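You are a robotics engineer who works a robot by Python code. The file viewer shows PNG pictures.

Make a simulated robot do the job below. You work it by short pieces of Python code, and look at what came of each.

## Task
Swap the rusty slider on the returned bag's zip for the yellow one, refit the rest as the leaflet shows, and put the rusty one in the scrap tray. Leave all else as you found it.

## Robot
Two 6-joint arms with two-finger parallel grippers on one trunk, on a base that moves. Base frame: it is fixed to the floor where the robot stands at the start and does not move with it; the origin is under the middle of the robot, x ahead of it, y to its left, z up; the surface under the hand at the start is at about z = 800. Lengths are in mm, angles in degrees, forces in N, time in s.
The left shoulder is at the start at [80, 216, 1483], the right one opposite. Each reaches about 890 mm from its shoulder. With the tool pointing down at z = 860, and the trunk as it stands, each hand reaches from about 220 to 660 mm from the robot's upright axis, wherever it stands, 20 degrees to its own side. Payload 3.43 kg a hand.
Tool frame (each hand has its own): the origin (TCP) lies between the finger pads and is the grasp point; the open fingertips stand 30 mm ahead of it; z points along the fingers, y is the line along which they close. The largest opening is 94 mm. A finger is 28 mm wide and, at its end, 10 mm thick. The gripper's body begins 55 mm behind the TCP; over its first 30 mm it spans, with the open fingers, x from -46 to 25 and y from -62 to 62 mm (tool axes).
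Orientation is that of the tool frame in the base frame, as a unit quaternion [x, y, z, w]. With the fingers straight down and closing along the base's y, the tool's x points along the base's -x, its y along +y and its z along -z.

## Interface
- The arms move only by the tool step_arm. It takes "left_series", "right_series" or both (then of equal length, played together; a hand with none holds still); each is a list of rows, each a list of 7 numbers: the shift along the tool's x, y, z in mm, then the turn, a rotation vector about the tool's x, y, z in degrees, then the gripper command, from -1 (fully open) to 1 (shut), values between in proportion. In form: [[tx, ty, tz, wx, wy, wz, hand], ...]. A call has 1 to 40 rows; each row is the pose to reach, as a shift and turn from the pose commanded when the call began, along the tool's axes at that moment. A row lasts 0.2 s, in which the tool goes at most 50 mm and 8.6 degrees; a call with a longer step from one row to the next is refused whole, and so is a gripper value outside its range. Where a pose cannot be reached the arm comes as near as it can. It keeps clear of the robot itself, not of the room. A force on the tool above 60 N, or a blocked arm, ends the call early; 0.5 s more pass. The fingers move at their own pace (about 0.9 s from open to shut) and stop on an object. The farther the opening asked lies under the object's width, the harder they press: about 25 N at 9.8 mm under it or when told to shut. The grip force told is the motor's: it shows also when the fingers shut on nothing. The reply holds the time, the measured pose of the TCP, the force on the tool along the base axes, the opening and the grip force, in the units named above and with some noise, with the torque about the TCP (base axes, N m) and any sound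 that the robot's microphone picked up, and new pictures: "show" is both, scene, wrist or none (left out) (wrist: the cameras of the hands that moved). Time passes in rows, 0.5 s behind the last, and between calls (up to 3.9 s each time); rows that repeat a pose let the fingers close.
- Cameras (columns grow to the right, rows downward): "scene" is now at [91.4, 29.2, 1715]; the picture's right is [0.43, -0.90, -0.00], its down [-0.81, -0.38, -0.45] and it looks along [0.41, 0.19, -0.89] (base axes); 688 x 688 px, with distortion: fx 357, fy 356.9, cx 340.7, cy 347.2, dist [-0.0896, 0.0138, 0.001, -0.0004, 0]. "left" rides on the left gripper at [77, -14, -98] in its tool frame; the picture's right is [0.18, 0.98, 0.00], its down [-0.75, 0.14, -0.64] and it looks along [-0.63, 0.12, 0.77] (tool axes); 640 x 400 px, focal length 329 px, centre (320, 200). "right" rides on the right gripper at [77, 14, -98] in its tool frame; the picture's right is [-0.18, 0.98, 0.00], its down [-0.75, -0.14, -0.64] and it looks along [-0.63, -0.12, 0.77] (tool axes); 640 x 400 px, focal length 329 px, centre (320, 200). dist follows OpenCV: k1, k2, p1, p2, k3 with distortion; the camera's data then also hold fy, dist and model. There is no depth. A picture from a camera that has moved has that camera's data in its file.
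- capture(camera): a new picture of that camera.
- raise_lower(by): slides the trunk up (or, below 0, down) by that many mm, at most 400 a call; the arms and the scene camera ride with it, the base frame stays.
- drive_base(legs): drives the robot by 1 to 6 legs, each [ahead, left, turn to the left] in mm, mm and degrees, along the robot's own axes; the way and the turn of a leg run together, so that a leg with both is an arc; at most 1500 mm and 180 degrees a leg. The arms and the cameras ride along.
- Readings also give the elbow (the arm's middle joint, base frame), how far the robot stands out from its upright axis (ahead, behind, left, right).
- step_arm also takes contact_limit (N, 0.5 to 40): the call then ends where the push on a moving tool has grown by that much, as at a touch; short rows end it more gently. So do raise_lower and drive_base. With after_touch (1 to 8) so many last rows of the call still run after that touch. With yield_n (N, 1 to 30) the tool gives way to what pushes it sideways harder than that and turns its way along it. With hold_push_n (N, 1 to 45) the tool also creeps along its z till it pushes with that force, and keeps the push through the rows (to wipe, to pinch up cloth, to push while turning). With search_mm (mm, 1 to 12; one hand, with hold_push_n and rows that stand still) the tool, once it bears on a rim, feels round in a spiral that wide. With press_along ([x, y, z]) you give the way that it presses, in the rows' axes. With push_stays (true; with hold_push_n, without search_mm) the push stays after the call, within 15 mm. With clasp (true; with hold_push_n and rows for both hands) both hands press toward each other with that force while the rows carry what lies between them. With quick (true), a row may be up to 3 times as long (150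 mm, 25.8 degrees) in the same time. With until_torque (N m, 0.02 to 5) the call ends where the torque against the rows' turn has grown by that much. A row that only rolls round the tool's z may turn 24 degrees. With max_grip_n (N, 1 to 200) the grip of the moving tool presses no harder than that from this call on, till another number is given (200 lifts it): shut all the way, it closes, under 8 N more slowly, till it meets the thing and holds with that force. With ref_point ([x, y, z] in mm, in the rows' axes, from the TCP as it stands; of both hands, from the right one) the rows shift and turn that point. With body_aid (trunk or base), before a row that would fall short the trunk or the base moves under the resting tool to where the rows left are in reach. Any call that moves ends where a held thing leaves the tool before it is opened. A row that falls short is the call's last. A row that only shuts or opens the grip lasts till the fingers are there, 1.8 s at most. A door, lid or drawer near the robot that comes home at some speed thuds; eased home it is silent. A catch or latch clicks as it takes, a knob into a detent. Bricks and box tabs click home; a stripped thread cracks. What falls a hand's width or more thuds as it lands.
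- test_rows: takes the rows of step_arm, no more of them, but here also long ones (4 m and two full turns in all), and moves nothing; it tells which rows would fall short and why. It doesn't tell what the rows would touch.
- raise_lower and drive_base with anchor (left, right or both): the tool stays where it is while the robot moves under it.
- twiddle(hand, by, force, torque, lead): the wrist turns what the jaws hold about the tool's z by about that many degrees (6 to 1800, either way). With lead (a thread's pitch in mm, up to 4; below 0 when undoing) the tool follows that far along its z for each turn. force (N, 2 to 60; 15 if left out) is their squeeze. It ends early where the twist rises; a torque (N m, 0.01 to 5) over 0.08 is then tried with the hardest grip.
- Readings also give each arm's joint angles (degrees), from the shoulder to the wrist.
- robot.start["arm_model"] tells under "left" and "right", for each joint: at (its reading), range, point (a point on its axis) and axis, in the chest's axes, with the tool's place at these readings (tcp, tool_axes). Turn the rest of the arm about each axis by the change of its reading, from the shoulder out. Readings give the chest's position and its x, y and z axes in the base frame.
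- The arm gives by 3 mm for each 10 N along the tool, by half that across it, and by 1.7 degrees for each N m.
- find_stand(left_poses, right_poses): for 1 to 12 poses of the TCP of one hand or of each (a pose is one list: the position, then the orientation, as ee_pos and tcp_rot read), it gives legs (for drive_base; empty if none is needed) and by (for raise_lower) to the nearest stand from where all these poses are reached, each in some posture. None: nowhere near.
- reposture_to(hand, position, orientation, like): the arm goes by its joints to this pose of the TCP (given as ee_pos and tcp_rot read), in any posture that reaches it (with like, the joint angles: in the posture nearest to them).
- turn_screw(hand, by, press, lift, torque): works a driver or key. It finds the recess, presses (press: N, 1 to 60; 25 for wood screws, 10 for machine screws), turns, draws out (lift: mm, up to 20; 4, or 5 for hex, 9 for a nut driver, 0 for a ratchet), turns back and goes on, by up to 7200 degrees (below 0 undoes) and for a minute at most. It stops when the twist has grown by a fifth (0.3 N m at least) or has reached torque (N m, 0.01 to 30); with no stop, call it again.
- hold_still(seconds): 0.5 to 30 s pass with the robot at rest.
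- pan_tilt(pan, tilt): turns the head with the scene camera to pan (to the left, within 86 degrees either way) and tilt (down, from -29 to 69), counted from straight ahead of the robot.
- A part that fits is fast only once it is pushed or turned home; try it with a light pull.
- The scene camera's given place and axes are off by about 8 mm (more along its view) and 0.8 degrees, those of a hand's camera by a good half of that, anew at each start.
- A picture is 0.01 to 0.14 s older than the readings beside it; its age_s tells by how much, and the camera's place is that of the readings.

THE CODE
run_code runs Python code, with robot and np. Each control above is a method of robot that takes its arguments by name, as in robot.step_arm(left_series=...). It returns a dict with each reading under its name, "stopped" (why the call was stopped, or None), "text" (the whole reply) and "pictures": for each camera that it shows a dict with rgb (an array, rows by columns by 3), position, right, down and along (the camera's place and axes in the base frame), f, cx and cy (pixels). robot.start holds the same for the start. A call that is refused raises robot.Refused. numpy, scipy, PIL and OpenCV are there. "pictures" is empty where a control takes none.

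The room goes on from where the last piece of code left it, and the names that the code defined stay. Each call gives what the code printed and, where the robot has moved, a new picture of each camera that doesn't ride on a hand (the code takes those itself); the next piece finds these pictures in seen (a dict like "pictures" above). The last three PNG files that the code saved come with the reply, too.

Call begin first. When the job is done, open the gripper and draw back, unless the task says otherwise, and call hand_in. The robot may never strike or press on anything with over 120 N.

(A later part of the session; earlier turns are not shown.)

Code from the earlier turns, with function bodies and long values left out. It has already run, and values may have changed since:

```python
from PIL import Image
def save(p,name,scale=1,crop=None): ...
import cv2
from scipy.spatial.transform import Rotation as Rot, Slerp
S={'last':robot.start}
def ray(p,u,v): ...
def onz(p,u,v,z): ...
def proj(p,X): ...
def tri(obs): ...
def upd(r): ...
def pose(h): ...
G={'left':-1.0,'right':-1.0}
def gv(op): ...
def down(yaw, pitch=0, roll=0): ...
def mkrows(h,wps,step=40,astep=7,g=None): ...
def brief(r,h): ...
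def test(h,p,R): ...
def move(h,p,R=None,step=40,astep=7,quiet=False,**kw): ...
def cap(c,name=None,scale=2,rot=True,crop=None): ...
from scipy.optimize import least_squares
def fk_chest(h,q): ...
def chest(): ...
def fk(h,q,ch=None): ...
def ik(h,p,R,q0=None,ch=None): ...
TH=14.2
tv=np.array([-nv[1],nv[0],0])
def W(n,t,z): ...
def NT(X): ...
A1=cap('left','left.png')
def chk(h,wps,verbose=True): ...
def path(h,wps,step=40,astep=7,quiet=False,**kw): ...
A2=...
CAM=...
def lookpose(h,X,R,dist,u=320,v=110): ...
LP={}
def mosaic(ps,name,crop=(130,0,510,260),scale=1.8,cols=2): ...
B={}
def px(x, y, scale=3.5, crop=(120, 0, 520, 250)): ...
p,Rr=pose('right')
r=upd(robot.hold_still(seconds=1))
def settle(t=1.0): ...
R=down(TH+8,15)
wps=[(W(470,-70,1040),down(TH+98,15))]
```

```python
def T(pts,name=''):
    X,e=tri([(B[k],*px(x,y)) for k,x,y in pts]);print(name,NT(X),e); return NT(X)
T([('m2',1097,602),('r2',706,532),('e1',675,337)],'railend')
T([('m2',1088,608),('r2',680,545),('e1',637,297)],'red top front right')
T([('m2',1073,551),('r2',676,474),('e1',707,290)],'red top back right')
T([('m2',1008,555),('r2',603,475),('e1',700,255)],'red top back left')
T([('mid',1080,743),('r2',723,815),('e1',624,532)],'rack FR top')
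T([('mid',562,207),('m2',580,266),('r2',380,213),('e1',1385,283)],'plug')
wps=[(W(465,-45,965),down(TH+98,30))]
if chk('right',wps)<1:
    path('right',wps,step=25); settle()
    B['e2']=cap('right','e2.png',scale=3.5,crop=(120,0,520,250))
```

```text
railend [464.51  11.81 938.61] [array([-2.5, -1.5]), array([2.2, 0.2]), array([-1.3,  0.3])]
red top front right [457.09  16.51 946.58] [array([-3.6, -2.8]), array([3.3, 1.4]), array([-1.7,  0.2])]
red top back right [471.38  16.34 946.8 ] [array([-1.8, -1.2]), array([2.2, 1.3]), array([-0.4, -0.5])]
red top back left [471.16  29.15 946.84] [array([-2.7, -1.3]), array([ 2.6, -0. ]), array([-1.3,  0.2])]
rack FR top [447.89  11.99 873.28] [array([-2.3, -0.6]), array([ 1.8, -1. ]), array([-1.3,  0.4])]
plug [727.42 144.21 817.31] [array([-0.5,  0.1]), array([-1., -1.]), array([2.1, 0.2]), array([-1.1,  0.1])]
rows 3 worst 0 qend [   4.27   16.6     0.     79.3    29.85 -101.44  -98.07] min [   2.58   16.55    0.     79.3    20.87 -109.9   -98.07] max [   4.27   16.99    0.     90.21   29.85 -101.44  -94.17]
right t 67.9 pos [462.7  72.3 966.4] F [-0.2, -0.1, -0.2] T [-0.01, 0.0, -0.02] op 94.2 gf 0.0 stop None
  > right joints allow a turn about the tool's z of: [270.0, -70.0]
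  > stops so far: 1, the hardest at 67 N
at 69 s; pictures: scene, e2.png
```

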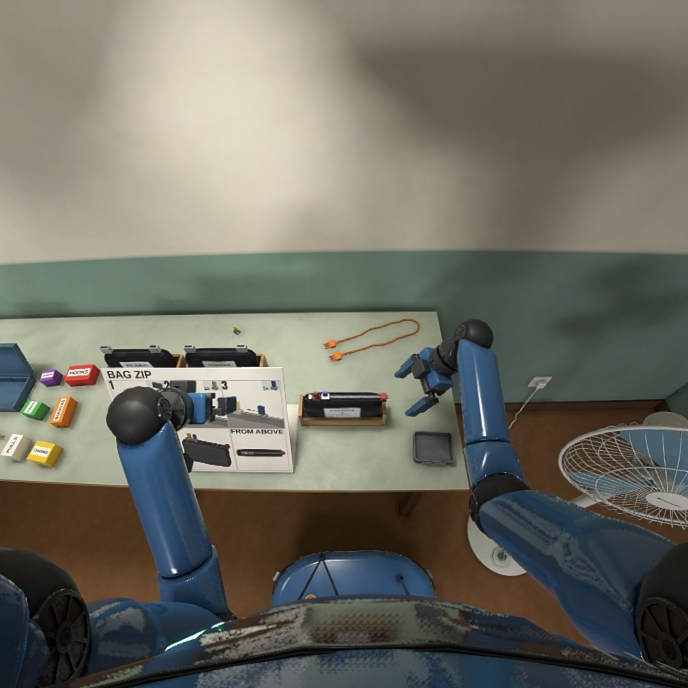

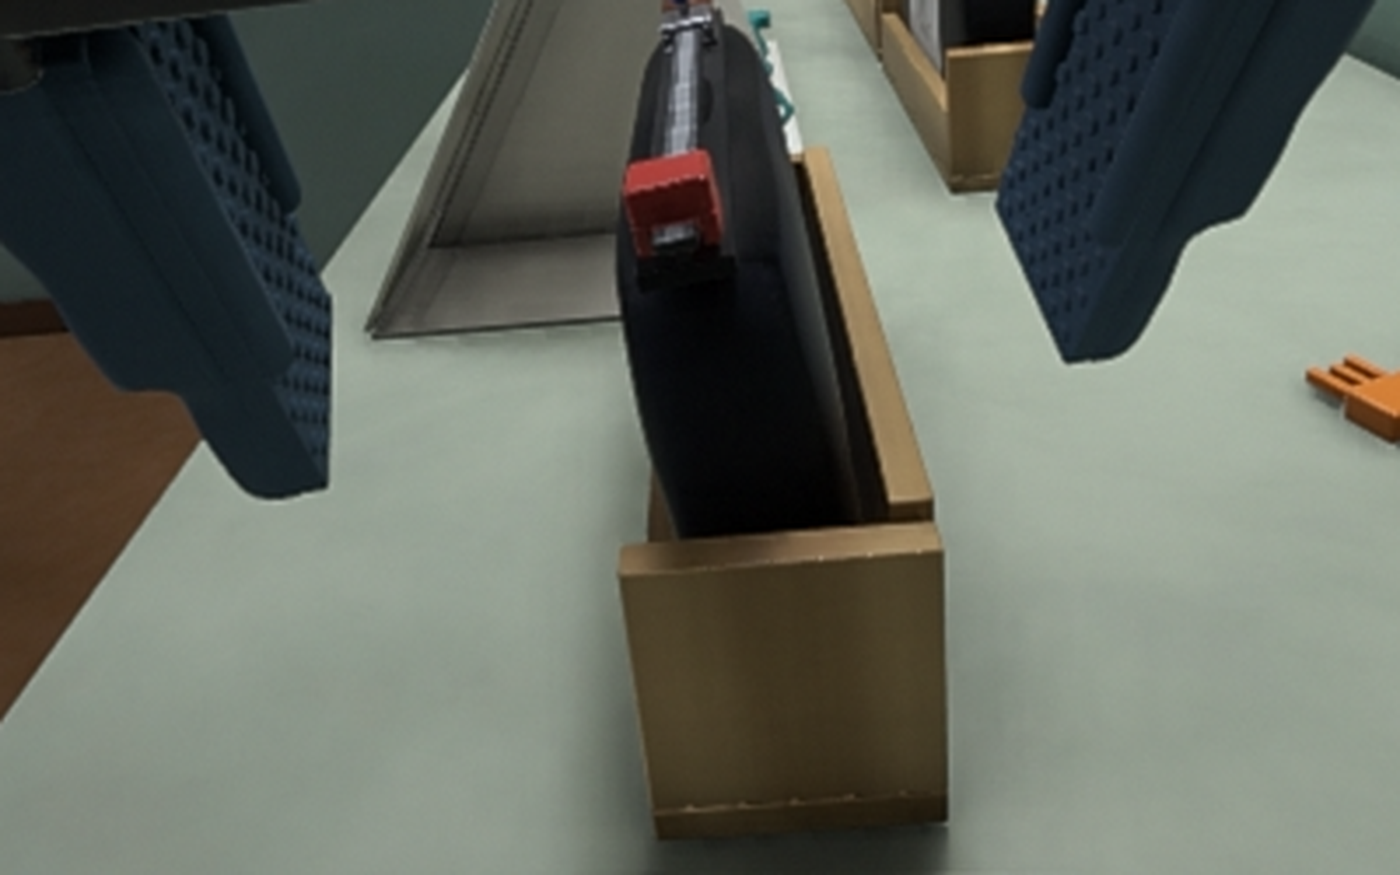

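```python
move('right',W(430,-60,1040),down(TH+60,25),step=25,quiet=True)
L0=cap('left')
wps=[(W(380,380,1160),down(TH-8,30))]
if chk('left',wps)<1: path('left',wps,step=25)
settle()
L1=cap('left','left.png')
print('top right corner ray', NT(onz(L0,(1280-1128)/2,(800-477)/2,1030)),NT(onz(L0,(1280-1128)/2,(800-477)/2,1050)))
```

```text
rows 2 worst 0 qend [  16.23   -1.23    0.    140.68   12.5  -111.18  -16.35] min [  15.67   -5.36    0.    140.43   10.02 -111.18  -16.35] max [  16.23   -1.23    0.    140.68   12.5  -106.38  -14.35]
left t 71.9 pos [ 273.8  461.3 1160.6] F [-0.3, 0.2, 0.1] T [0.0, 0.02, 0.0] op 94.2 gf 0.2 stop None
  > left joints allow a turn about the tool's z of: [150.0, -180.0]
  > stops so far: 1, the hardest at 67 N
top right corner ray [ 591.22  148.48 1030.  ] [ 540.3  180.8 1050. ]
at 73 s; pictures: scene, left.png
```

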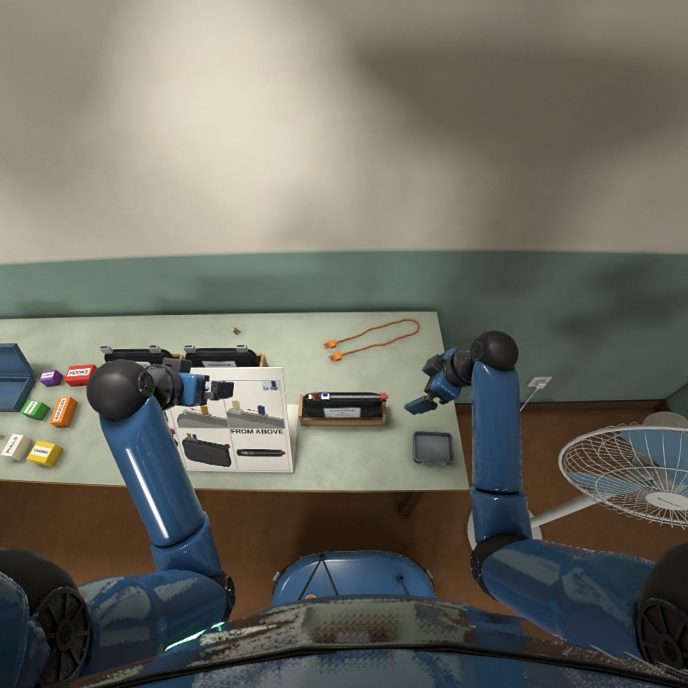

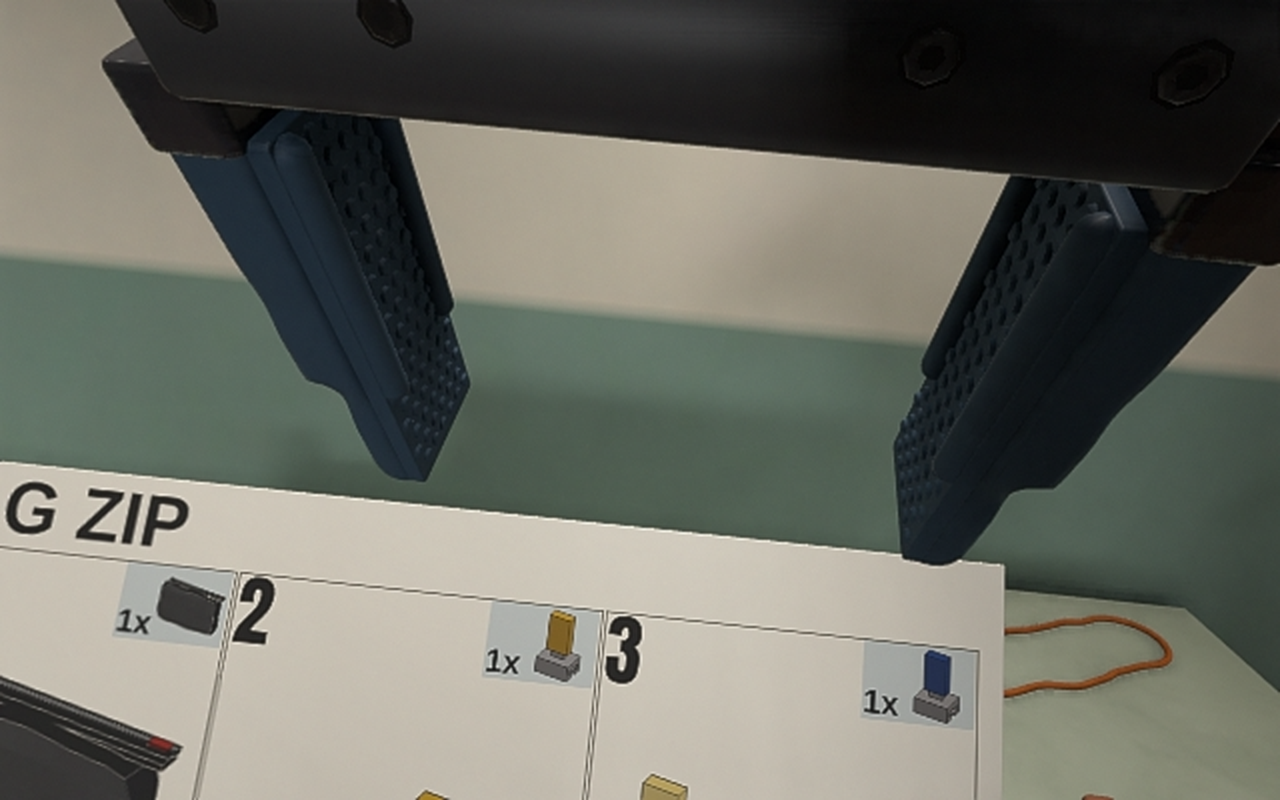

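```python
def toolpose_from_pic(h,p):
    c=CAM[h]; Rc=np.array([c['r'],c['d'],c['a']]).T
    Rw=np.array([p['right'],p['down'],p['along']]).T
    R=Rot.from_matrix(Rw)*Rot.from_matrix(Rc).inv()
    return np.array(p['position'])-R.apply(c['p']),R
sift=cv2.SIFT_create(contrastThreshold=0.02)
def gripmask(h):
    m=np.full((400,640),255,np.uint8)
    if h=='left':
        polys=[[(0,0),(1280,0),(1280,290),(1080,500),(960,580),(885,570),(880,430),(990,190),(420,135),(485,380),(435,495),(370,490),(90,80)]]
    else:
        polys=[[(0,0),(1280,0),(1280,80),(910,520),(845,520),(800,420),(860,170),(370,200),(440,470),(420,595),(350,595),(100,300),(0,300)]]
    for P in polys: cv2.fillPoly(m,[np.array([[(1280-x)/2,(800-y)/2] for x,y in P],np.int32)],0)
    return m
def feats(p,h):
    g=cv2.cvtColor(p['rgb'],cv2.COLOR_RGB2GRAY)
    k,d=sift.detectAndCompute(g,gripmask(h)); return np.array([x.pt for x in k]),d
def corr(p,x):
    # x: 3 shift (camera axes), 3 rot (deg), f scale
    Rw=np.array([p['right'],p['down'],p['along']]).T
    q=dict(p); q['position']=np.array(p['position'])+Rw@x[:3]
    Rn=Rw@Rot.from_rotvec(x[3:6],degrees=True).as_matrix()
    q['right'],q['down'],q['along']=Rn.T; return q
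def rays(p,uv):
    d=np.array(p['along'])+np.outer((uv[:,0]-p['cx']+.5)/p['f'],p['right'])+np.outer((uv[:,1]-p['cy']+.5)/p['f'],p['down'])
    return d/np.linalg.norm(d,axis=1)[:,None]
def epi(pa,pb,ua,ub):
    da,db=rays(pa,ua),rays(pb,ub); b=np.array(pb['position'])-pa['position']; b/=np.linalg.norm(b)
    na=np.cross(b,da); nb=np.cross(b,db)
    return 328.6*np.sum(na*db,1)/np.sqrt(np.sum(na**2,1)+np.sum(nb**2,1))
def matches(ps,h,th=6):
    F=[feats(p,h) for p in ps]; M=[]; bf=cv2.BFMatcher()
    for i in range(len(ps)):
        for j in range(i):
            if np.linalg.norm(np.array(ps[i]['position'])-ps[j]['position'])<20: continue
            m=[a for a,b in bf.knnMatch(F[i][1],F[j][1],k=2) if a.distance<.7*b.distance]
            if len(m)<8: continue
            ua=F[i][0][[a.queryIdx for a in m]];ub=F[j][0][[a.trainIdx for a in m]]
            ok=np.abs(epi(ps[i],ps[j],ua,ub))<th
            if ok.sum()>=8: M.append((i,j,ua[ok],ub[ok]))
    return M
def calib(ps,M):
    def f(x):
        q=[corr(p,x) for p in ps]
        return np.r_[np.concatenate([epi(q[i],q[j],a,b) for i,j,a,b in M]),x[:3]/3*.5,x[3:]/.4*.5]
    s=least_squares(f,np.zeros(6),loss='soft_l1',f_scale=.5)
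    print('n',len(s.fun),'med before',np.median(np.abs(f(np.zeros(6)))),'after',np.median(np.abs(s.fun)),'x',s.x,'sd',np.sqrt(np.diag(np.linalg.inv(s.jac.T@s.jac)))*.5)
    return s.x
ps=[L0,L1,A1,A2]+list(LP.values())
M=matches(ps,'left'); print([(i,j,len(a)) for i,j,a,b in M])
xl=calib(ps,M)
print(NT(tri([(corr(L1,xl),(1280-624)/2,(800-650)/2),(corr(A2,xl),(1280-809)/2,(800-366)/2),(corr(A1,xl),(1280-28)/2,(800-514)/2)])[0]))
save(L0,'a.png',2)
```

```text
[(1, 0, 76), (2, 0, 18), (2, 1, 15), (3, 0, 54), (3, 1, 40), (3, 2, 34), (4, 0, 49), (4, 1, 41), (4, 3, 41), (5, 0, 62), (5, 1, 20), (5, 2, 34), (5, 3, 88), (5, 4, 86), (6, 0, 48), (6, 1, 19), (6, 2, 49), (6, 3, 94), (6, 4, 34), (6, 5, 139), (7, 2, 15), (7, 3, 59), (7, 5, 48), (7, 6, 65), (8, 3, 65), (8, 4, 14), (8, 5, 35), (8, 6, 39), (8, 7, 40), (9, 3, 36), (9, 4, 21), (9, 5, 14), (9, 8, 38)]
n 1536 med before 0.9239419814537915 after 0.48557063195468814 x [12.35 -9.15 11.02  0.    0.06  0.24] sd [0.96 0.67 0.34 0.03 0.02 0.01]
[ 456.85  388.91 1025.19]
at 73 s; pictures: a.png
```

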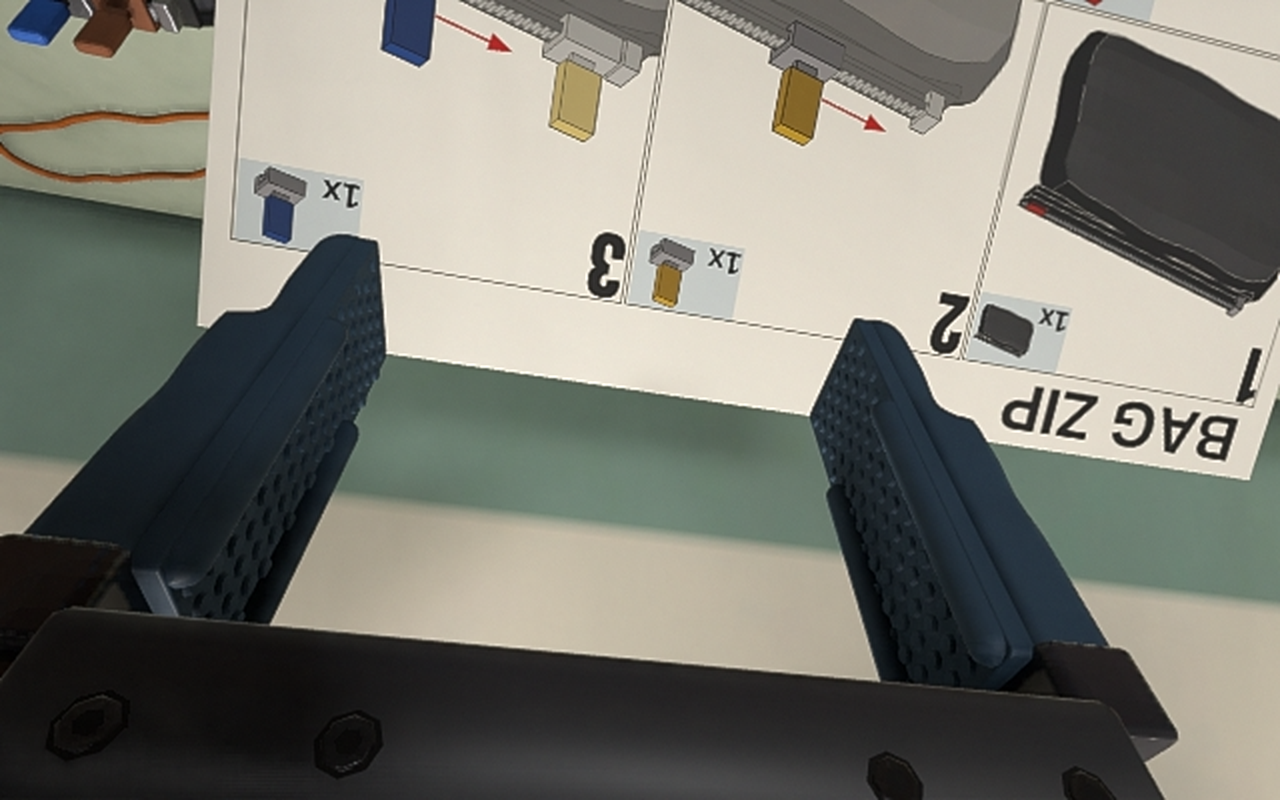

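```python
X,e=tri([(L0,198/2,324/2),(L1,(1280-1004)/2,(800-565)/2)]);print(NT(X),e)
def proj_tool(h,X):
    c=CAM[h]; v=np.array(X)-c['p']; return np.array([320+328.6*(v@c['r'])/(v@c['a']),200+328.6*(v@c['d'])/(v@c['a'])])
for h in ['left','right']:
    for X in [(14,47,30),(-14,47,30),(14,-47,30),(-14,-47,30),(9,47,30),(-9,47,30),(9,-47,30),(-9,-47,30)]: print(h,X,proj_tool(h,X)*2)
wps=[(W(480,400,1180),down(TH-8,30)),(W(620,430,1170),down(TH-8,15))]
chk('left',wps)
```

```text
[ 475.97  236.53 1073.14] [array([ 0.5, -0. ]), array([-0.5,  0.1])]
left (14, 47, 30) [858.81 282.63]
left (-14, 47, 30) [814.2  380.61]
left (14, -47, 30) [423.89 207.45]
left (-14, -47, 30) [426.63 321.35]
left (9, 47, 30) [850.06 301.84]
left (-9, 47, 30) [821.44 364.71]
left (9, -47, 30) [424.43 229.94]
left (-9, -47, 30) [426.19 303.  ]
right (14, 47, 30) [856.04 206.72]
right (-14, 47, 30) [853.22 320.64]
right (14, -47, 30) [420.99 281.82]
right (-14, -47, 30) [465.61 379.83]
right (9, 47, 30) [855.48 229.22]
right (-9, 47, 30) [853.67 302.29]
right (9, -47, 30) [429.74 301.04]
right (-9, -47, 30) [458.37 363.92]
rows 7 worst 0 qend [  12.42   40.76    0.     80.86    5.33 -107.43  -17.77] min [  12.42    4.23    0.     80.86    5.33 -111.64  -17.77] max [  15.73   40.76    0.    135.89   12.11 -107.43  -15.6 ]
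at 73 s; pictures: none, as the robot has not moved
```

```python
path('left',wps,step=25); settle()
L2=cap('left','left.png')
print(NT(S['last']['left_elbow']))
```

```text
left t 75.7 pos [ 497.7  565.9 1171.8] F [0.1, -0.8, 0.1] T [0.01, 0.01, -0.01] op 94.2 gf 0.0 stop None
  > left joints allow a turn about the tool's z of: [150.0, -190.0]
  > stops so far: 1, the hardest at 67 N
[ 286.82  373.66 1231.6 ]
at 77 s; pictures: scene, left.png
```

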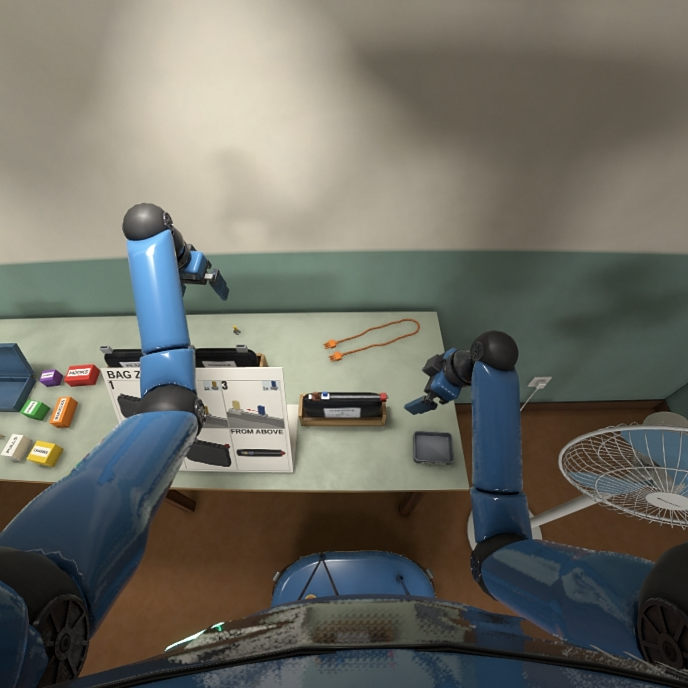

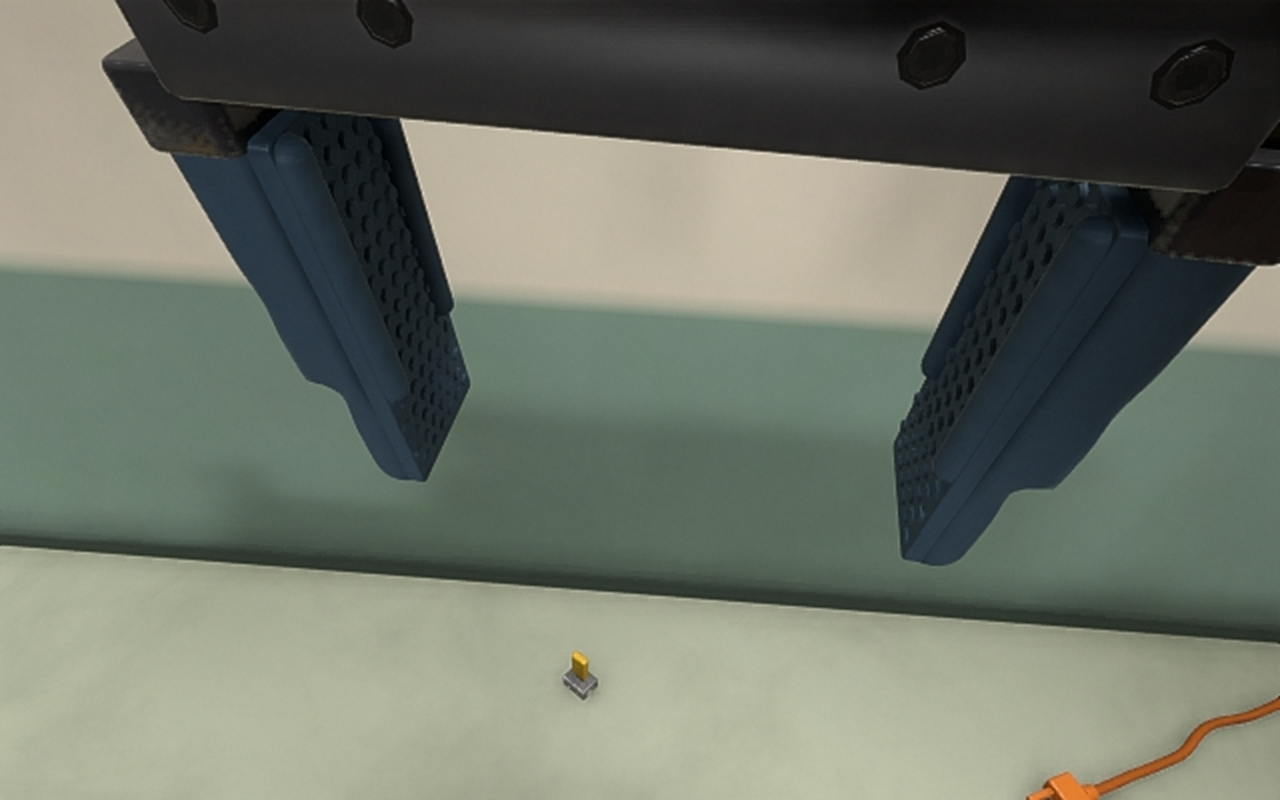

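```python
print(NT(onz(L2,(1280-581)/2,(800-684)/2,805)),NT(onz(corr(L2,xl),(1280-581)/2,(800-684)/2,805)))
FP={'left':[],'right':[]}
for op in [94,60,30,8]:
    rows=[[0,0,0,0,0,0,gv(op)]]*4
    r=upd(robot.step_arm(left_series=rows,right_series=rows))
    for h in FP: FP[h].append((r[h+'_opening'],cap(h)))
    print(r['left_opening'],r['right_opening'])
G['left']=G['right']=gv(8)
def grid(p,box,scale,step=10):
    from PIL import ImageDraw
    im=Image.fromarray(p['rgb']).crop(box); im=im.resize((im.width*scale,im.height*scale),Image.BICUBIC)
    im=Image.fromarray((255*(np.asarray(im)/255.)**0.6).astype(np.uint8))
    d=ImageDraw.Draw(im)
    for u in range(-(-box[0]//step)*step,box[2],step):
        x=(u-box[0])*scale; d.line([x,0,x,6],fill=(255,0,0)); d.text((x+1,6),str(u),fill=(255,255,0))
    for v in range(-(-box[1]//step)*step,box[3],step):
        y=(v-box[1])*scale; d.line([0,y,6,y],fill=(255,0,0)); d.text((7,y-4),str(v),fill=(255,255,0))
    return im
def stack(ims,name,cols=1):
    w=max(i.width for i in ims);h=max(i.height for i in ims)
    M=Image.new('RGB',(w*cols,h*(-(-len(ims)//cols))))
    for i,im in enumerate(ims): M.paste(im,((i%cols)*w,(i//cols)*h))
    M.save(name)
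stack([grid(FP['left'][i][1],(160,100,460,220),4) for i in (0,2,3)],'a.png')
stack([grid(FP['right'][i][1],(180,90,480,210),4) for i in (0,2,3)],'b.png')
```

```text
[786.36 456.88 805.  ] [781.03 468.96 805.  ]
94.2 94.2
59.8 59.9
30.0 30.1
8.0 7.9
at 82 s; pictures: scene, a.png, b.png
```

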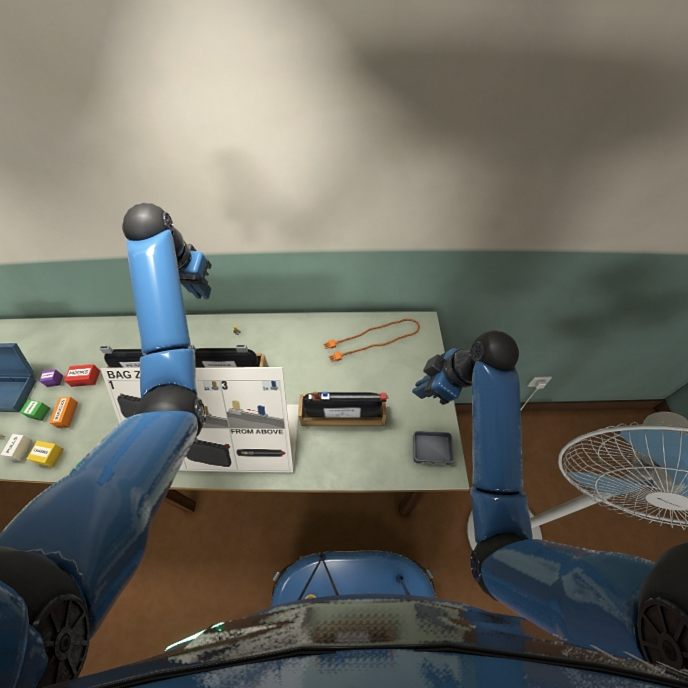

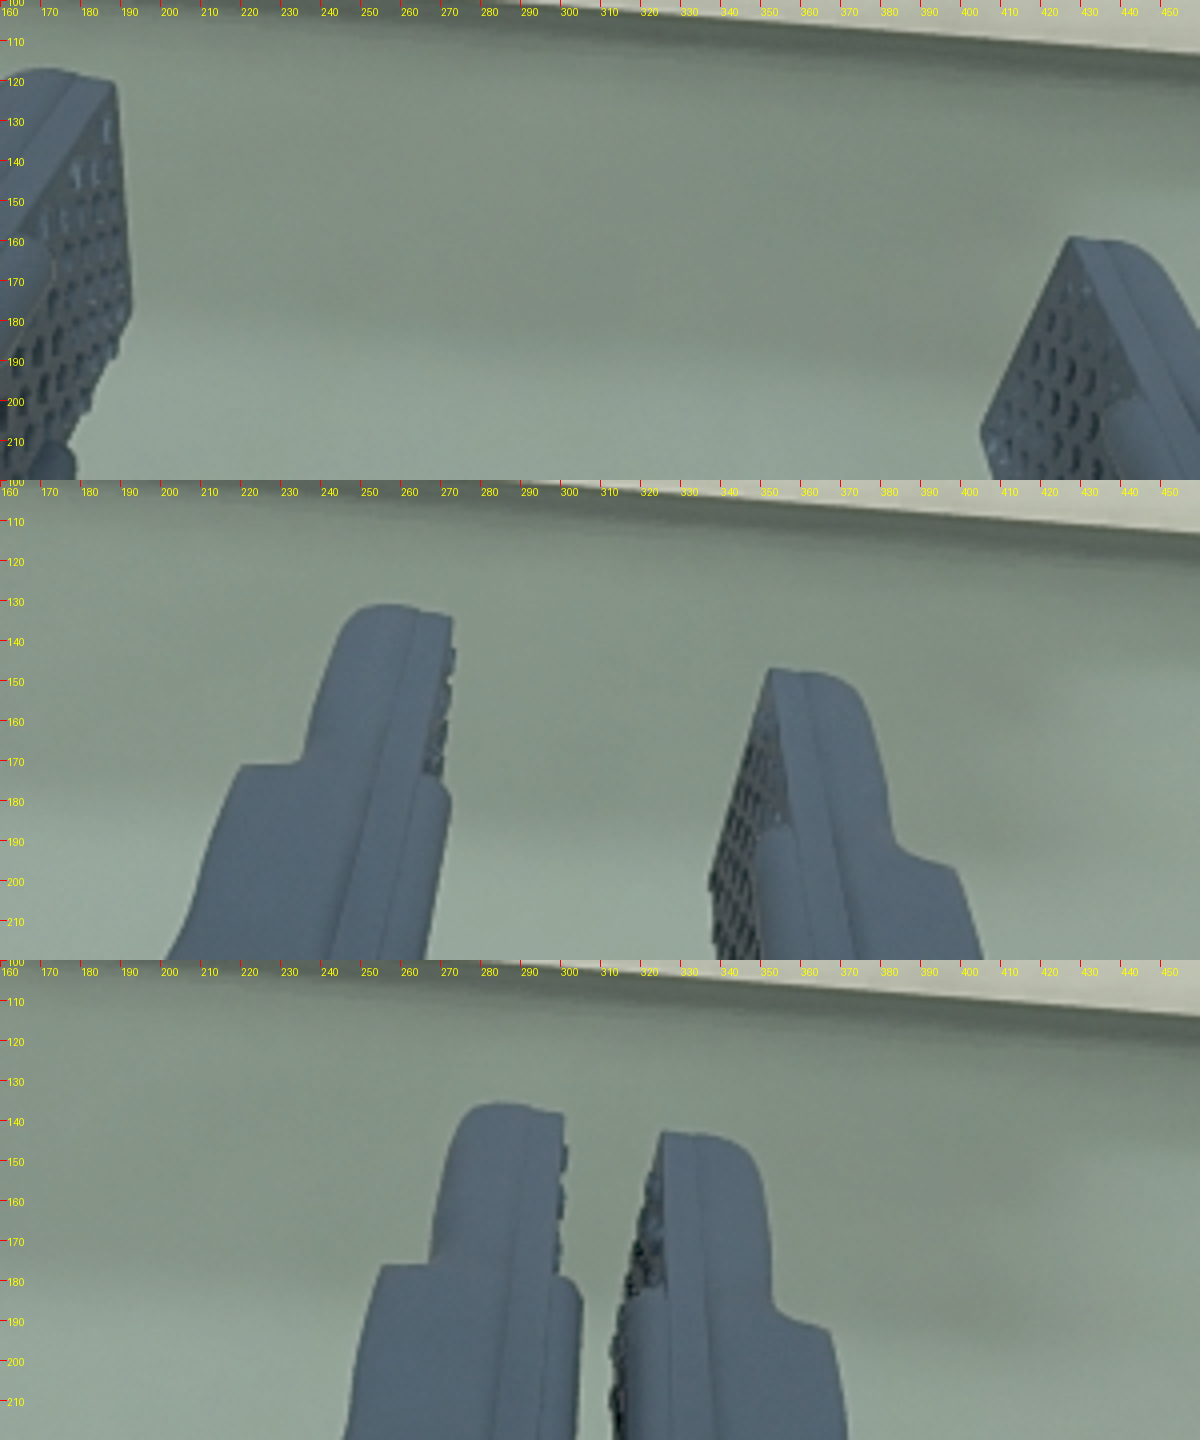

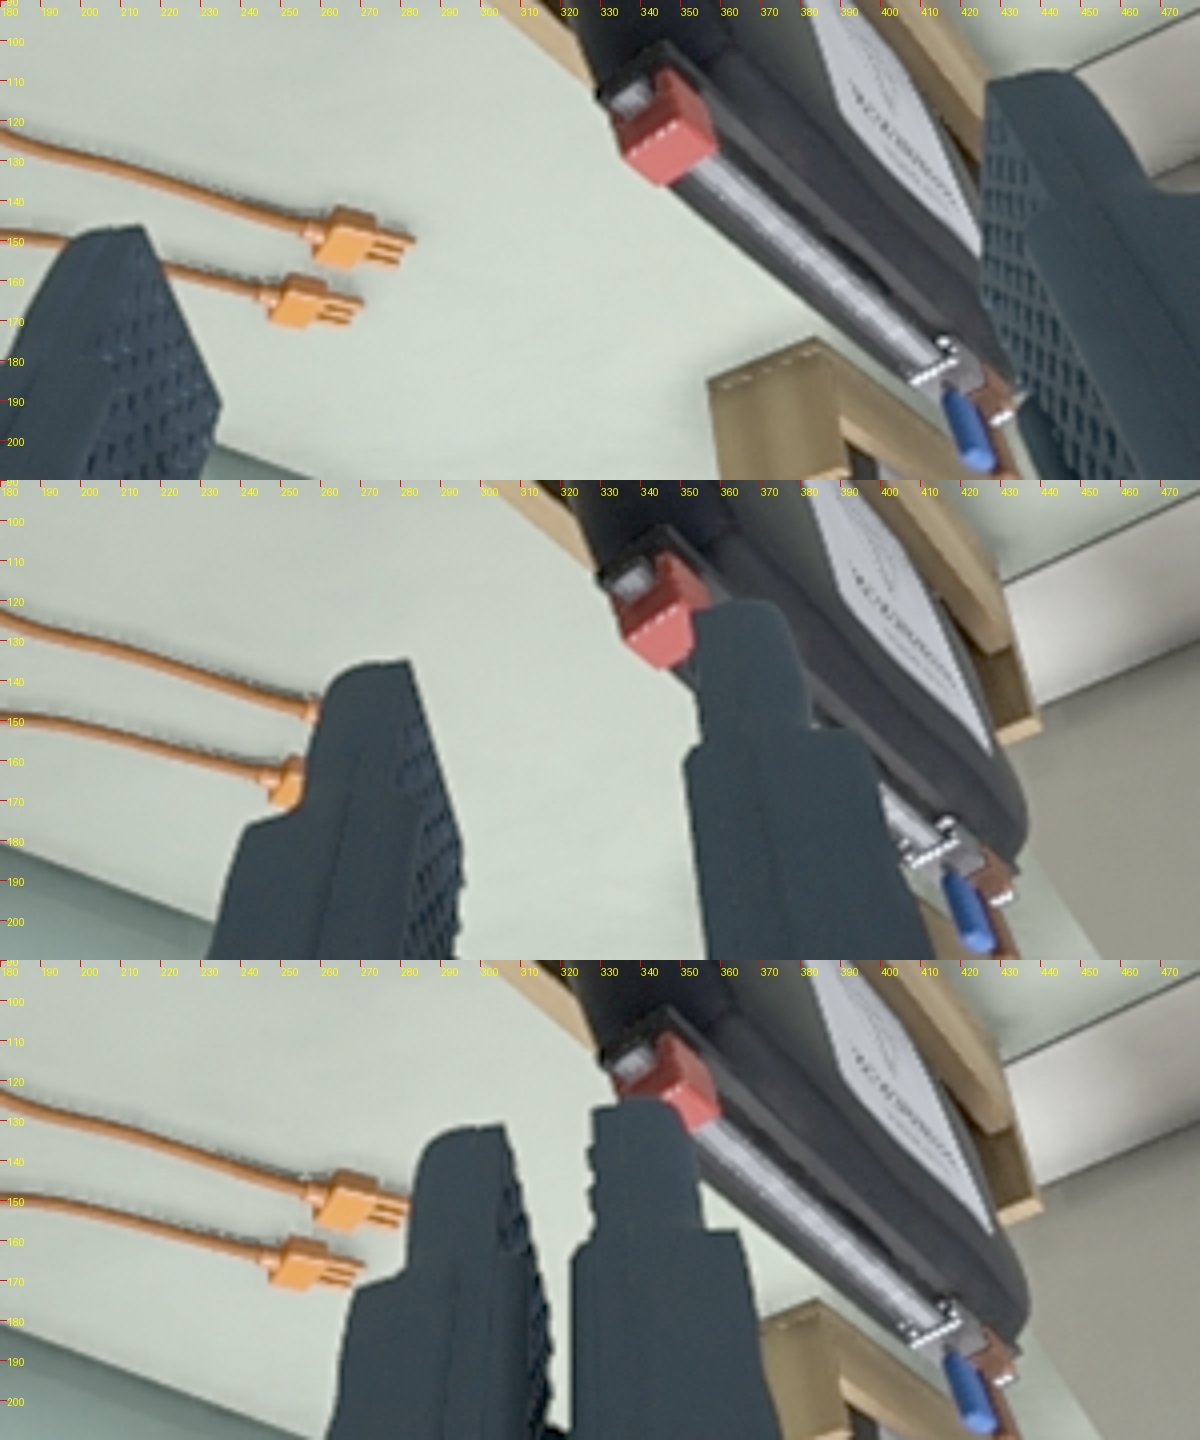

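```python
FO={'left':[(94.2,-1,1,189,120.3),(94.2,-1,-1,193,177.5),(94.2,1,1,427,159.3),(94.2,1,-1,404.8,208),(30,-1,1,273.3,134.5),(30,1,1,352.3,146.8),(8,-1,1,301,138.3),(8,1,1,325.5,142.8)],
'right':[(94.2,-1,1,215.8,146.3),(94.2,-1,-1,235.5,191.3),(94.2,1,1,426.5,110.5),(94.2,1,-1,425.3,165),(30.1,-1,1,282.3,134.8),(30.1,1,1,353.5,122.5),(7.9,-1,1,306,131),(7.9,1,1,328,127.3)]}
def toolcam(h,x):
    c=CAM[h]; return corr(dict(position=c['p'],right=c['r'],down=c['d'],along=c['a'],f=328.6,cx=320.,cy=200.),x)
def fres(h,x,w,dl):
    q=toolcam(h,x); return np.concatenate([proj(q,(sx*w,sy*(op/2+dl),30))-[u,v] for op,sy,sx,u,v in FO[h]])
def f(x): return np.r_[fres('left',x[:6],x[12],x[13]),fres('right',x[6:12],x[12],x[13]),x[:3]/5*.3,x[3:6]/.4*.3,x[6:9]/5*.3,x[9:12]/.4*.3]
s=least_squares(f,np.r_[np.zeros(12),13,0.5]);print(s.x,np.abs(s.fun[:32]).max(),np.sqrt(np.diag(np.linalg.inv(s.jac.T@s.jac)))*.3)
XC={'left':s.x[:6],'right':s.x[6:12]}; FW,FD=s.x[12:]
q=[corr(p,XC['left']) for p in ps]; print(np.median(np.abs(np.concatenate([epi(q[i],q[j],a,b) for i,j,a,b in M]))))
def T(pts,name=''):
    X,e=tri([(corr(B[k],XC['right']),*(np.array(px(x,y))+.5)) for k,x,y in pts]);print(name,NT(X),e); return NT(X)
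T([('m2',1097,602),('r2',706,532),('e1',675,337),('e2',674,240)],'railend')
T([('m2',1088,608),('r2',680,545),('e1',637,297),('e2',624,198)],'red top front right')
T([('m2',1073,551),('r2',676,474),('e1',707,290),('e2',716,180)],'red top back right')
T([('mid',1080,743),('r2',723,815),('e1',624,532),('e2',619,576)],'rack FR top')
T([('e1',858,521),('e2',942,552),('red',701,533),('r2',716,557)],'rack BR top')
T([('e1',642,680),('e2',657,840)],'rack FR bottom')
T([('mid',562,207),('m2',580,266),('r2',380,213),('e1',1385,283)],'plug')
T([('mid',1094,435),('red',680,400)],'rail end before')
```

```text
[ 4.56 -8.79  8.56 -0.04  0.06  0.13 -0.46  0.62 -7.44  0.54 -0.05 -0.38 13.78  1.05] 1.014948481521543 [0.48 0.74 0.27 0.3  0.19 0.08 0.62 0.87 0.33 0.32 0.21 0.1  0.06 0.06]
0.5909232221143133
railend [462.6   10.01 936.18] [array([-0. , -0.3]), array([0.3, 0.9]), array([ 1.4, -0.5]), array([-1.4,  0.1])]
red top front right [455.06  14.8  943.67] [array([-0.9, -2.1]), array([0.9, 1.5]), array([ 0.8, -1.2]), array([-1.9,  1.7])]
red top back right [470.    14.78 944.45] [array([0.8, 0.2]), array([0.2, 2.1]), array([ 1.8, -1.4]), array([-0.5,  0. ])]
rack FR top [445.59   9.77 868.17] [array([ 0.2, -0.2]), array([0. , 0.8]), array([ 1.2, -0.5]), array([-1.2,  0.3])]
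rack BR top [506.19   8.9  867.49] [array([ 1.3, -0.9]), array([-0.4, -0.4]), array([0.4, 1.7]), array([0.6, 0.2])]
rack FR bottom [445.69  10.01 798.79] [array([ 0.6, -0.2]), array([-0.9,  0.2])]
plug [734.18 147.32 808.16] [array([0.2, 0.6]), array([-0.2,  0.2]), array([0.8, 1. ]), array([ 1.1, -1.8])]
rail end before [473.28   8.94 936.9 ] [array([ 0.1, -0.1]), array([0. , 0.2])]
at 82 s; pictures: none, as the robot has not moved
```

```python
_cap=cap
def cap(c,name=None,scale=2,rot=True,crop=None):
    p=_cap(c,name,scale,rot,crop)
    return corr(p,XC[c]) if c in XC else p
def segdist_leaf(pts,tcp):
    # min distance of the arm's axis from the leaflet's top edge
    ch=[NT(x) for x in list(pts[1:])+[tcp]]; best=1e9
    for a,b in zip(ch[:-1],ch[1:]):
        for s in np.linspace(0,1,15):
            x=a+(b-a)*s; best=min(best,np.linalg.norm([x[0]-476,max(0,236-x[1],x[1]-670),x[2]-1070]))
    return best
for nb in [40,80,120,160]:
  for dz in [0,-80,-160]:
    for pit in [0,15]:
        ch=(W(nb,230,1482+dz),Rot.from_euler('z',TH,degrees=True))
        R=Rot.from_rotvec(-tv*np.radians(pit))*down(TH-45)
        q,e=ik('left',W(783,463,840),R,[10,40,0,40,0,-80,0],ch); p,_,pts=fk('left',q,ch)
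        if e<3: print(nb,dz,pit,q,e,round(segdist_leaf(pts,p)),NT(pts[3]))
wps=[(W(430,-60,1040),down(TH+100,15)),(W(430,-60,1020),down(TH+150,20))]
chk('right',wps)
```

```text
40 -160 15 [  1.63  49.82   0.    32.55   0.47 -67.4  -46.75] 0.0 16 [ 420.25  454.15 1116.85]
80 -80 15 [  1.74  43.94   0.    28.88   0.54 -57.86 -46.97] 0.0 54 [ 437.61  454.06 1167.12]
80 -160 0 [  1.6   56.73   0.    19.88   0.01 -76.63 -46.59] 0.0 74 [ 482.77  454.6  1154.54]
80 -160 15 [  1.74  37.85   0.    55.05   0.47 -77.93 -46.78] 0.0 30 [ 411.08  453.26 1058.9 ]
120 -80 0 [  1.7   52.67   0.    12.5    0.01 -65.16 -46.7 ] 0.4 125 [ 510.08  454.83 1212.07]
120 -80 15 [  1.87  31.22   0.    52.11   0.53 -68.36 -47.  ] 0.0 12 [ 419.    452.79 1111.62]
120 -160 0 [  1.7   40.87   0.    50.83   0.01 -91.72 -46.7 ] 0.0 4 [ 464.63  453.49 1072.56]
120 -160 15 [  1.87  29.59   0.    69.3    0.5  -83.92 -46.86] 0.0 56 [ 410.66  452.52 1025.5 ]
160 0 15 [  2.03  28.36   0.    41.72   0.65 -55.11 -47.32] 0.0 65 [ 444.19  452.85 1181.  ]
160 -80 0 [  1.83  34.05   0.    48.51   0.01 -82.58 -46.83] 0.0 46 [ 473.07  453.06 1122.8 ]
160 -80 15 [  2.03  22.7    0.    65.98   0.56 -73.72 -47.11] 0.0 11 [ 413.53  451.77 1082.29]
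160 -160 0 [  1.83  32.13   0.    66.28   0.01 -98.43 -46.83] 0.0 32 [ 463.62  452.76 1035.16]
160 -160 15 [  2.03  22.52   0.    80.64   0.53 -88.19 -46.97] 0.0 75 [ 412.51  451.73 1001.74]
rows 14 worst 41.1 qend [  -2.39   18.65    0.     83.83   12.36 -115.   -143.54] min [  -2.39    5.57    0.     83.83   12.36 -115.   -143.54] max [   3.58   18.65    0.    109.73   22.69 -105.71  -63.02]
at 82 s; pictures: none, as the robot has not moved
```

```python
G['right']=-1
for wps in [[(W(330,-90,1020),down(TH+110,25)),(W(300,-100,960),down(TH+135,35))]]:
    if chk('right',wps)<1:
        path('right',wps,step=25); settle(); Bk=cap('right','a.png')
print(NT(S['last']['right_elbow']))
def armpts(h,q,ch):
    p,R,pts=fk(h,q,ch); ax=(pts[5]-pts[4])/np.linalg.norm(pts[5]-pts[4])
    return [NT(x) for x in [pts[1],pts[3],pts[4]-90*ax,pts[5],p]]
def leafclear(ch):
    best=1e9
    for a,b in zip(ch[:-1],ch[1:]):
        for s in np.linspace(0,1,15):
            x=a+(b-a)*s; best=min(best,np.linalg.norm([x[0]-476,max(0,236-x[1],x[1]-670),max(0,x[2]-1070)]))
    return best
```

```text
rows 12 worst 48.9 qend [   9.73   -0.35    0.     93.09   22.63 -115.   -138.33] min [   5.16   -3.17    0.     93.09   22.63 -115.   -138.33] max [   9.86    3.39    0.    111.9    27.31 -105.4   -63.58]
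[  86.04 -113.68 1124.8 ]
at 82 s; pictures: none, as the robot has not moved
```

```python
for n,t,z,yaw,pit in [(330,-100,900,135,35),(400,-100,930,135,20),(420,-90,950,130,30),(330,-80,950,110,40),(380,-90,900,130,40)]:
    R=down(TH+yaw,pit); q,e=ik('right',W(n,t,z),R,[5,10,0,90,25,-110,-130])
    c=toolcam('right',XC['right']); cam=dict(position=W(n,t,z)+R.apply(c['position']),right=R.apply(c['right']),down=R.apply(c['down']),along=R.apply(c['along']),f=328.6,cx=320,cy=200)
    print((n,t,z,yaw,pit),q,e,proj(cam,W(50,110,800)),NT(fk('right',q)[2][5]))
```

```text
(330, -100, 900, 135, 35) [  10.32    7.52    0.     78.13   20.75 -114.24 -141.99] 0.0 [382.2  189.84] [ 413.19 -183.19 1067.88]
(400, -100, 930, 135, 20) [   5.     11.73    0.     82.51   13.37 -109.41 -137.64] 0.0 [419.34 243.74] [ 449.63 -149.62 1122.61]
(420, -90, 950, 130, 30) [   6.89   18.26    0.     74.22   21.77 -113.86 -132.2 ] 0.0 [445.36 181.73] [ 485.93 -168.56 1127.5 ]
(330, -80, 950, 110, 40) [  14.62    1.43    0.     92.53   35.48 -114.9  -115.75] 0.0 [496.52  96.52] [ 375.1  -203.87 1106.99]
(380, -90, 900, 130, 40) [  10.07   17.41    0.     62.58   25.95 -110.81 -137.9 ] 0.0 [428.94 164.7 ] [ 464.74 -190.98 1056.99]
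at 82 s; pictures: none, as the robot has not moved
```

```python
wps=[(W(380,-90,930),down(TH+85,25)),(W(330,-100,900),down(TH+135,33))]
if chk('right',wps)<1:
    path('right',wps,step=25); settle(); Bk=cap('right','a.png')
```

```text
rows 12 worst 0 qend [   9.83    6.57    0.     80.05   19.78 -113.41 -141.67] min [   5.73   -0.      0.     80.05   19.78 -113.41 -141.67] max [ 11.59   6.57   0.   108.02  25.76 -97.67 -65.92]
right t 85.3 pos [344.3 -14.  900.5] F [1.2, 0.2, 0.6] T [0.02, 0.01, 0.01] op 93.8 gf 0.1 stop None
  > right joints allow a turn about the tool's z of: [310.0, -30.0]
  > stops so far: 1, the hardest at 67 N
at 86 s; pictures: scene, a.png
```

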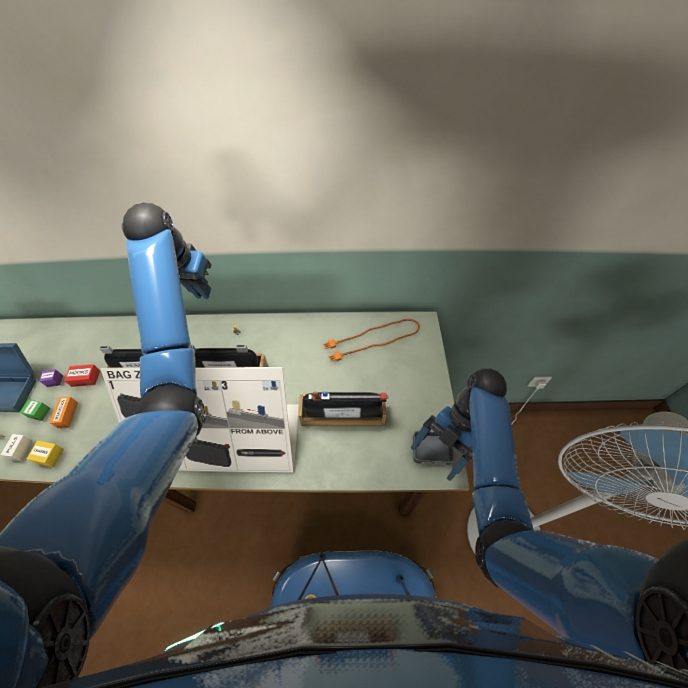

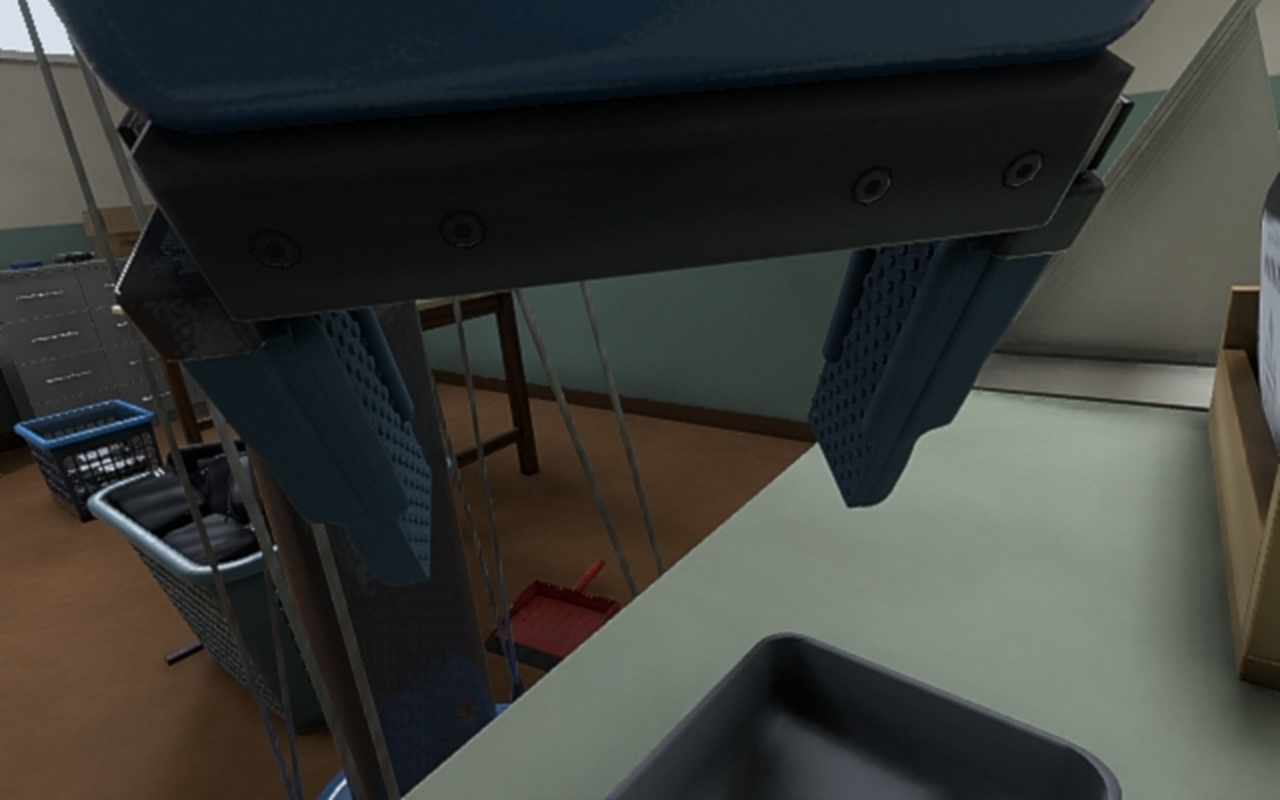

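```python
def rp(x,y): return (1280-x)/2,(800-y)/2
print('basket',NT(onz(Bk,*rp(315,735),0)),'dustpan',NT(onz(Bk,*rp(490,650),0)),NT(onz(Bk,*rp(620,605),0)))
print('table edge',NT(onz(Bk,*rp(405,797),799)),NT(onz(Bk,*rp(810,447),799)))
for a in [(585,280),(663,572),(518,290),(635,595),(458,300),(510,650),(415,305),(493,710)]:
    o,d=ray(Bk,*rp(*a)); o,d=NT(o),NT(d)
    print(a,[np.round(o+d*(t-o[1])/d[1]) for t in (20,110,200)])
wps=[(W(230,-110,900),down(TH+125,25))]
if chk('right',wps)<1:
    path('right',wps,step=25); settle(); Bk2=cap('right','a.png')
```

```text
basket [-751.93  199.29    0.  ] dustpan [-637.42  541.51   -0.  ] [-481.23  812.38    0.  ]
table edge [ 275.66 -136.24  799.  ] [280.76 117.49 799.  ]
(585, 280) [array([219.,  20., 905.]), array([140., 110., 890.]), array([ 62., 200., 874.])]
(663, 572) [array([247.,  20., 767.]), array([180., 110., 695.]), array([113., 200., 622.])]
(518, 290) [array([177.,  20., 900.]), array([ 80., 110., 882.]), array([-16., 200., 865.])]
(635, 595) [array([228.,  20., 748.]), array([153., 110., 668.]), array([ 78., 200., 588.])]
(458, 300) [array([131.,  20., 894.]), array([ 16., 110., 874.]), array([-99., 200., 855.])]
(510, 650) [array([122.,  20., 672.]), array([  3., 110., 561.]), array([-116.,  200.,  450.])]
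(415, 305) [array([ 93.,  20., 890.]), array([-37., 110., 869.]), array([-168.,  200.,  848.])]
(493, 710) [array([ 92.,  20., 611.]), array([-40., 110., 474.]), array([-171.,  200.,  338.])]
rows 3 worst 0 qend [  15.18  -13.75    0.    103.8    16.5  -109.11 -137.8 ] min [  11.2   -13.75    0.     89.29   16.5  -112.69 -139.35] max [  15.18   -0.47    0.    103.8    19.21 -109.11 -137.8 ]
right t 87.7 pos [248.8 -49.5 900.7] F [0.5, 0.6, -0.6] T [-0.02, 0.0, 0.0] op 93.8 gf 0.1 stop None
  > right joints allow a turn about the tool's z of: [310.0, -30.0]
  > stops so far: 1, the hardest at 67 N
at 89 s; pictures: scene, a.png
```

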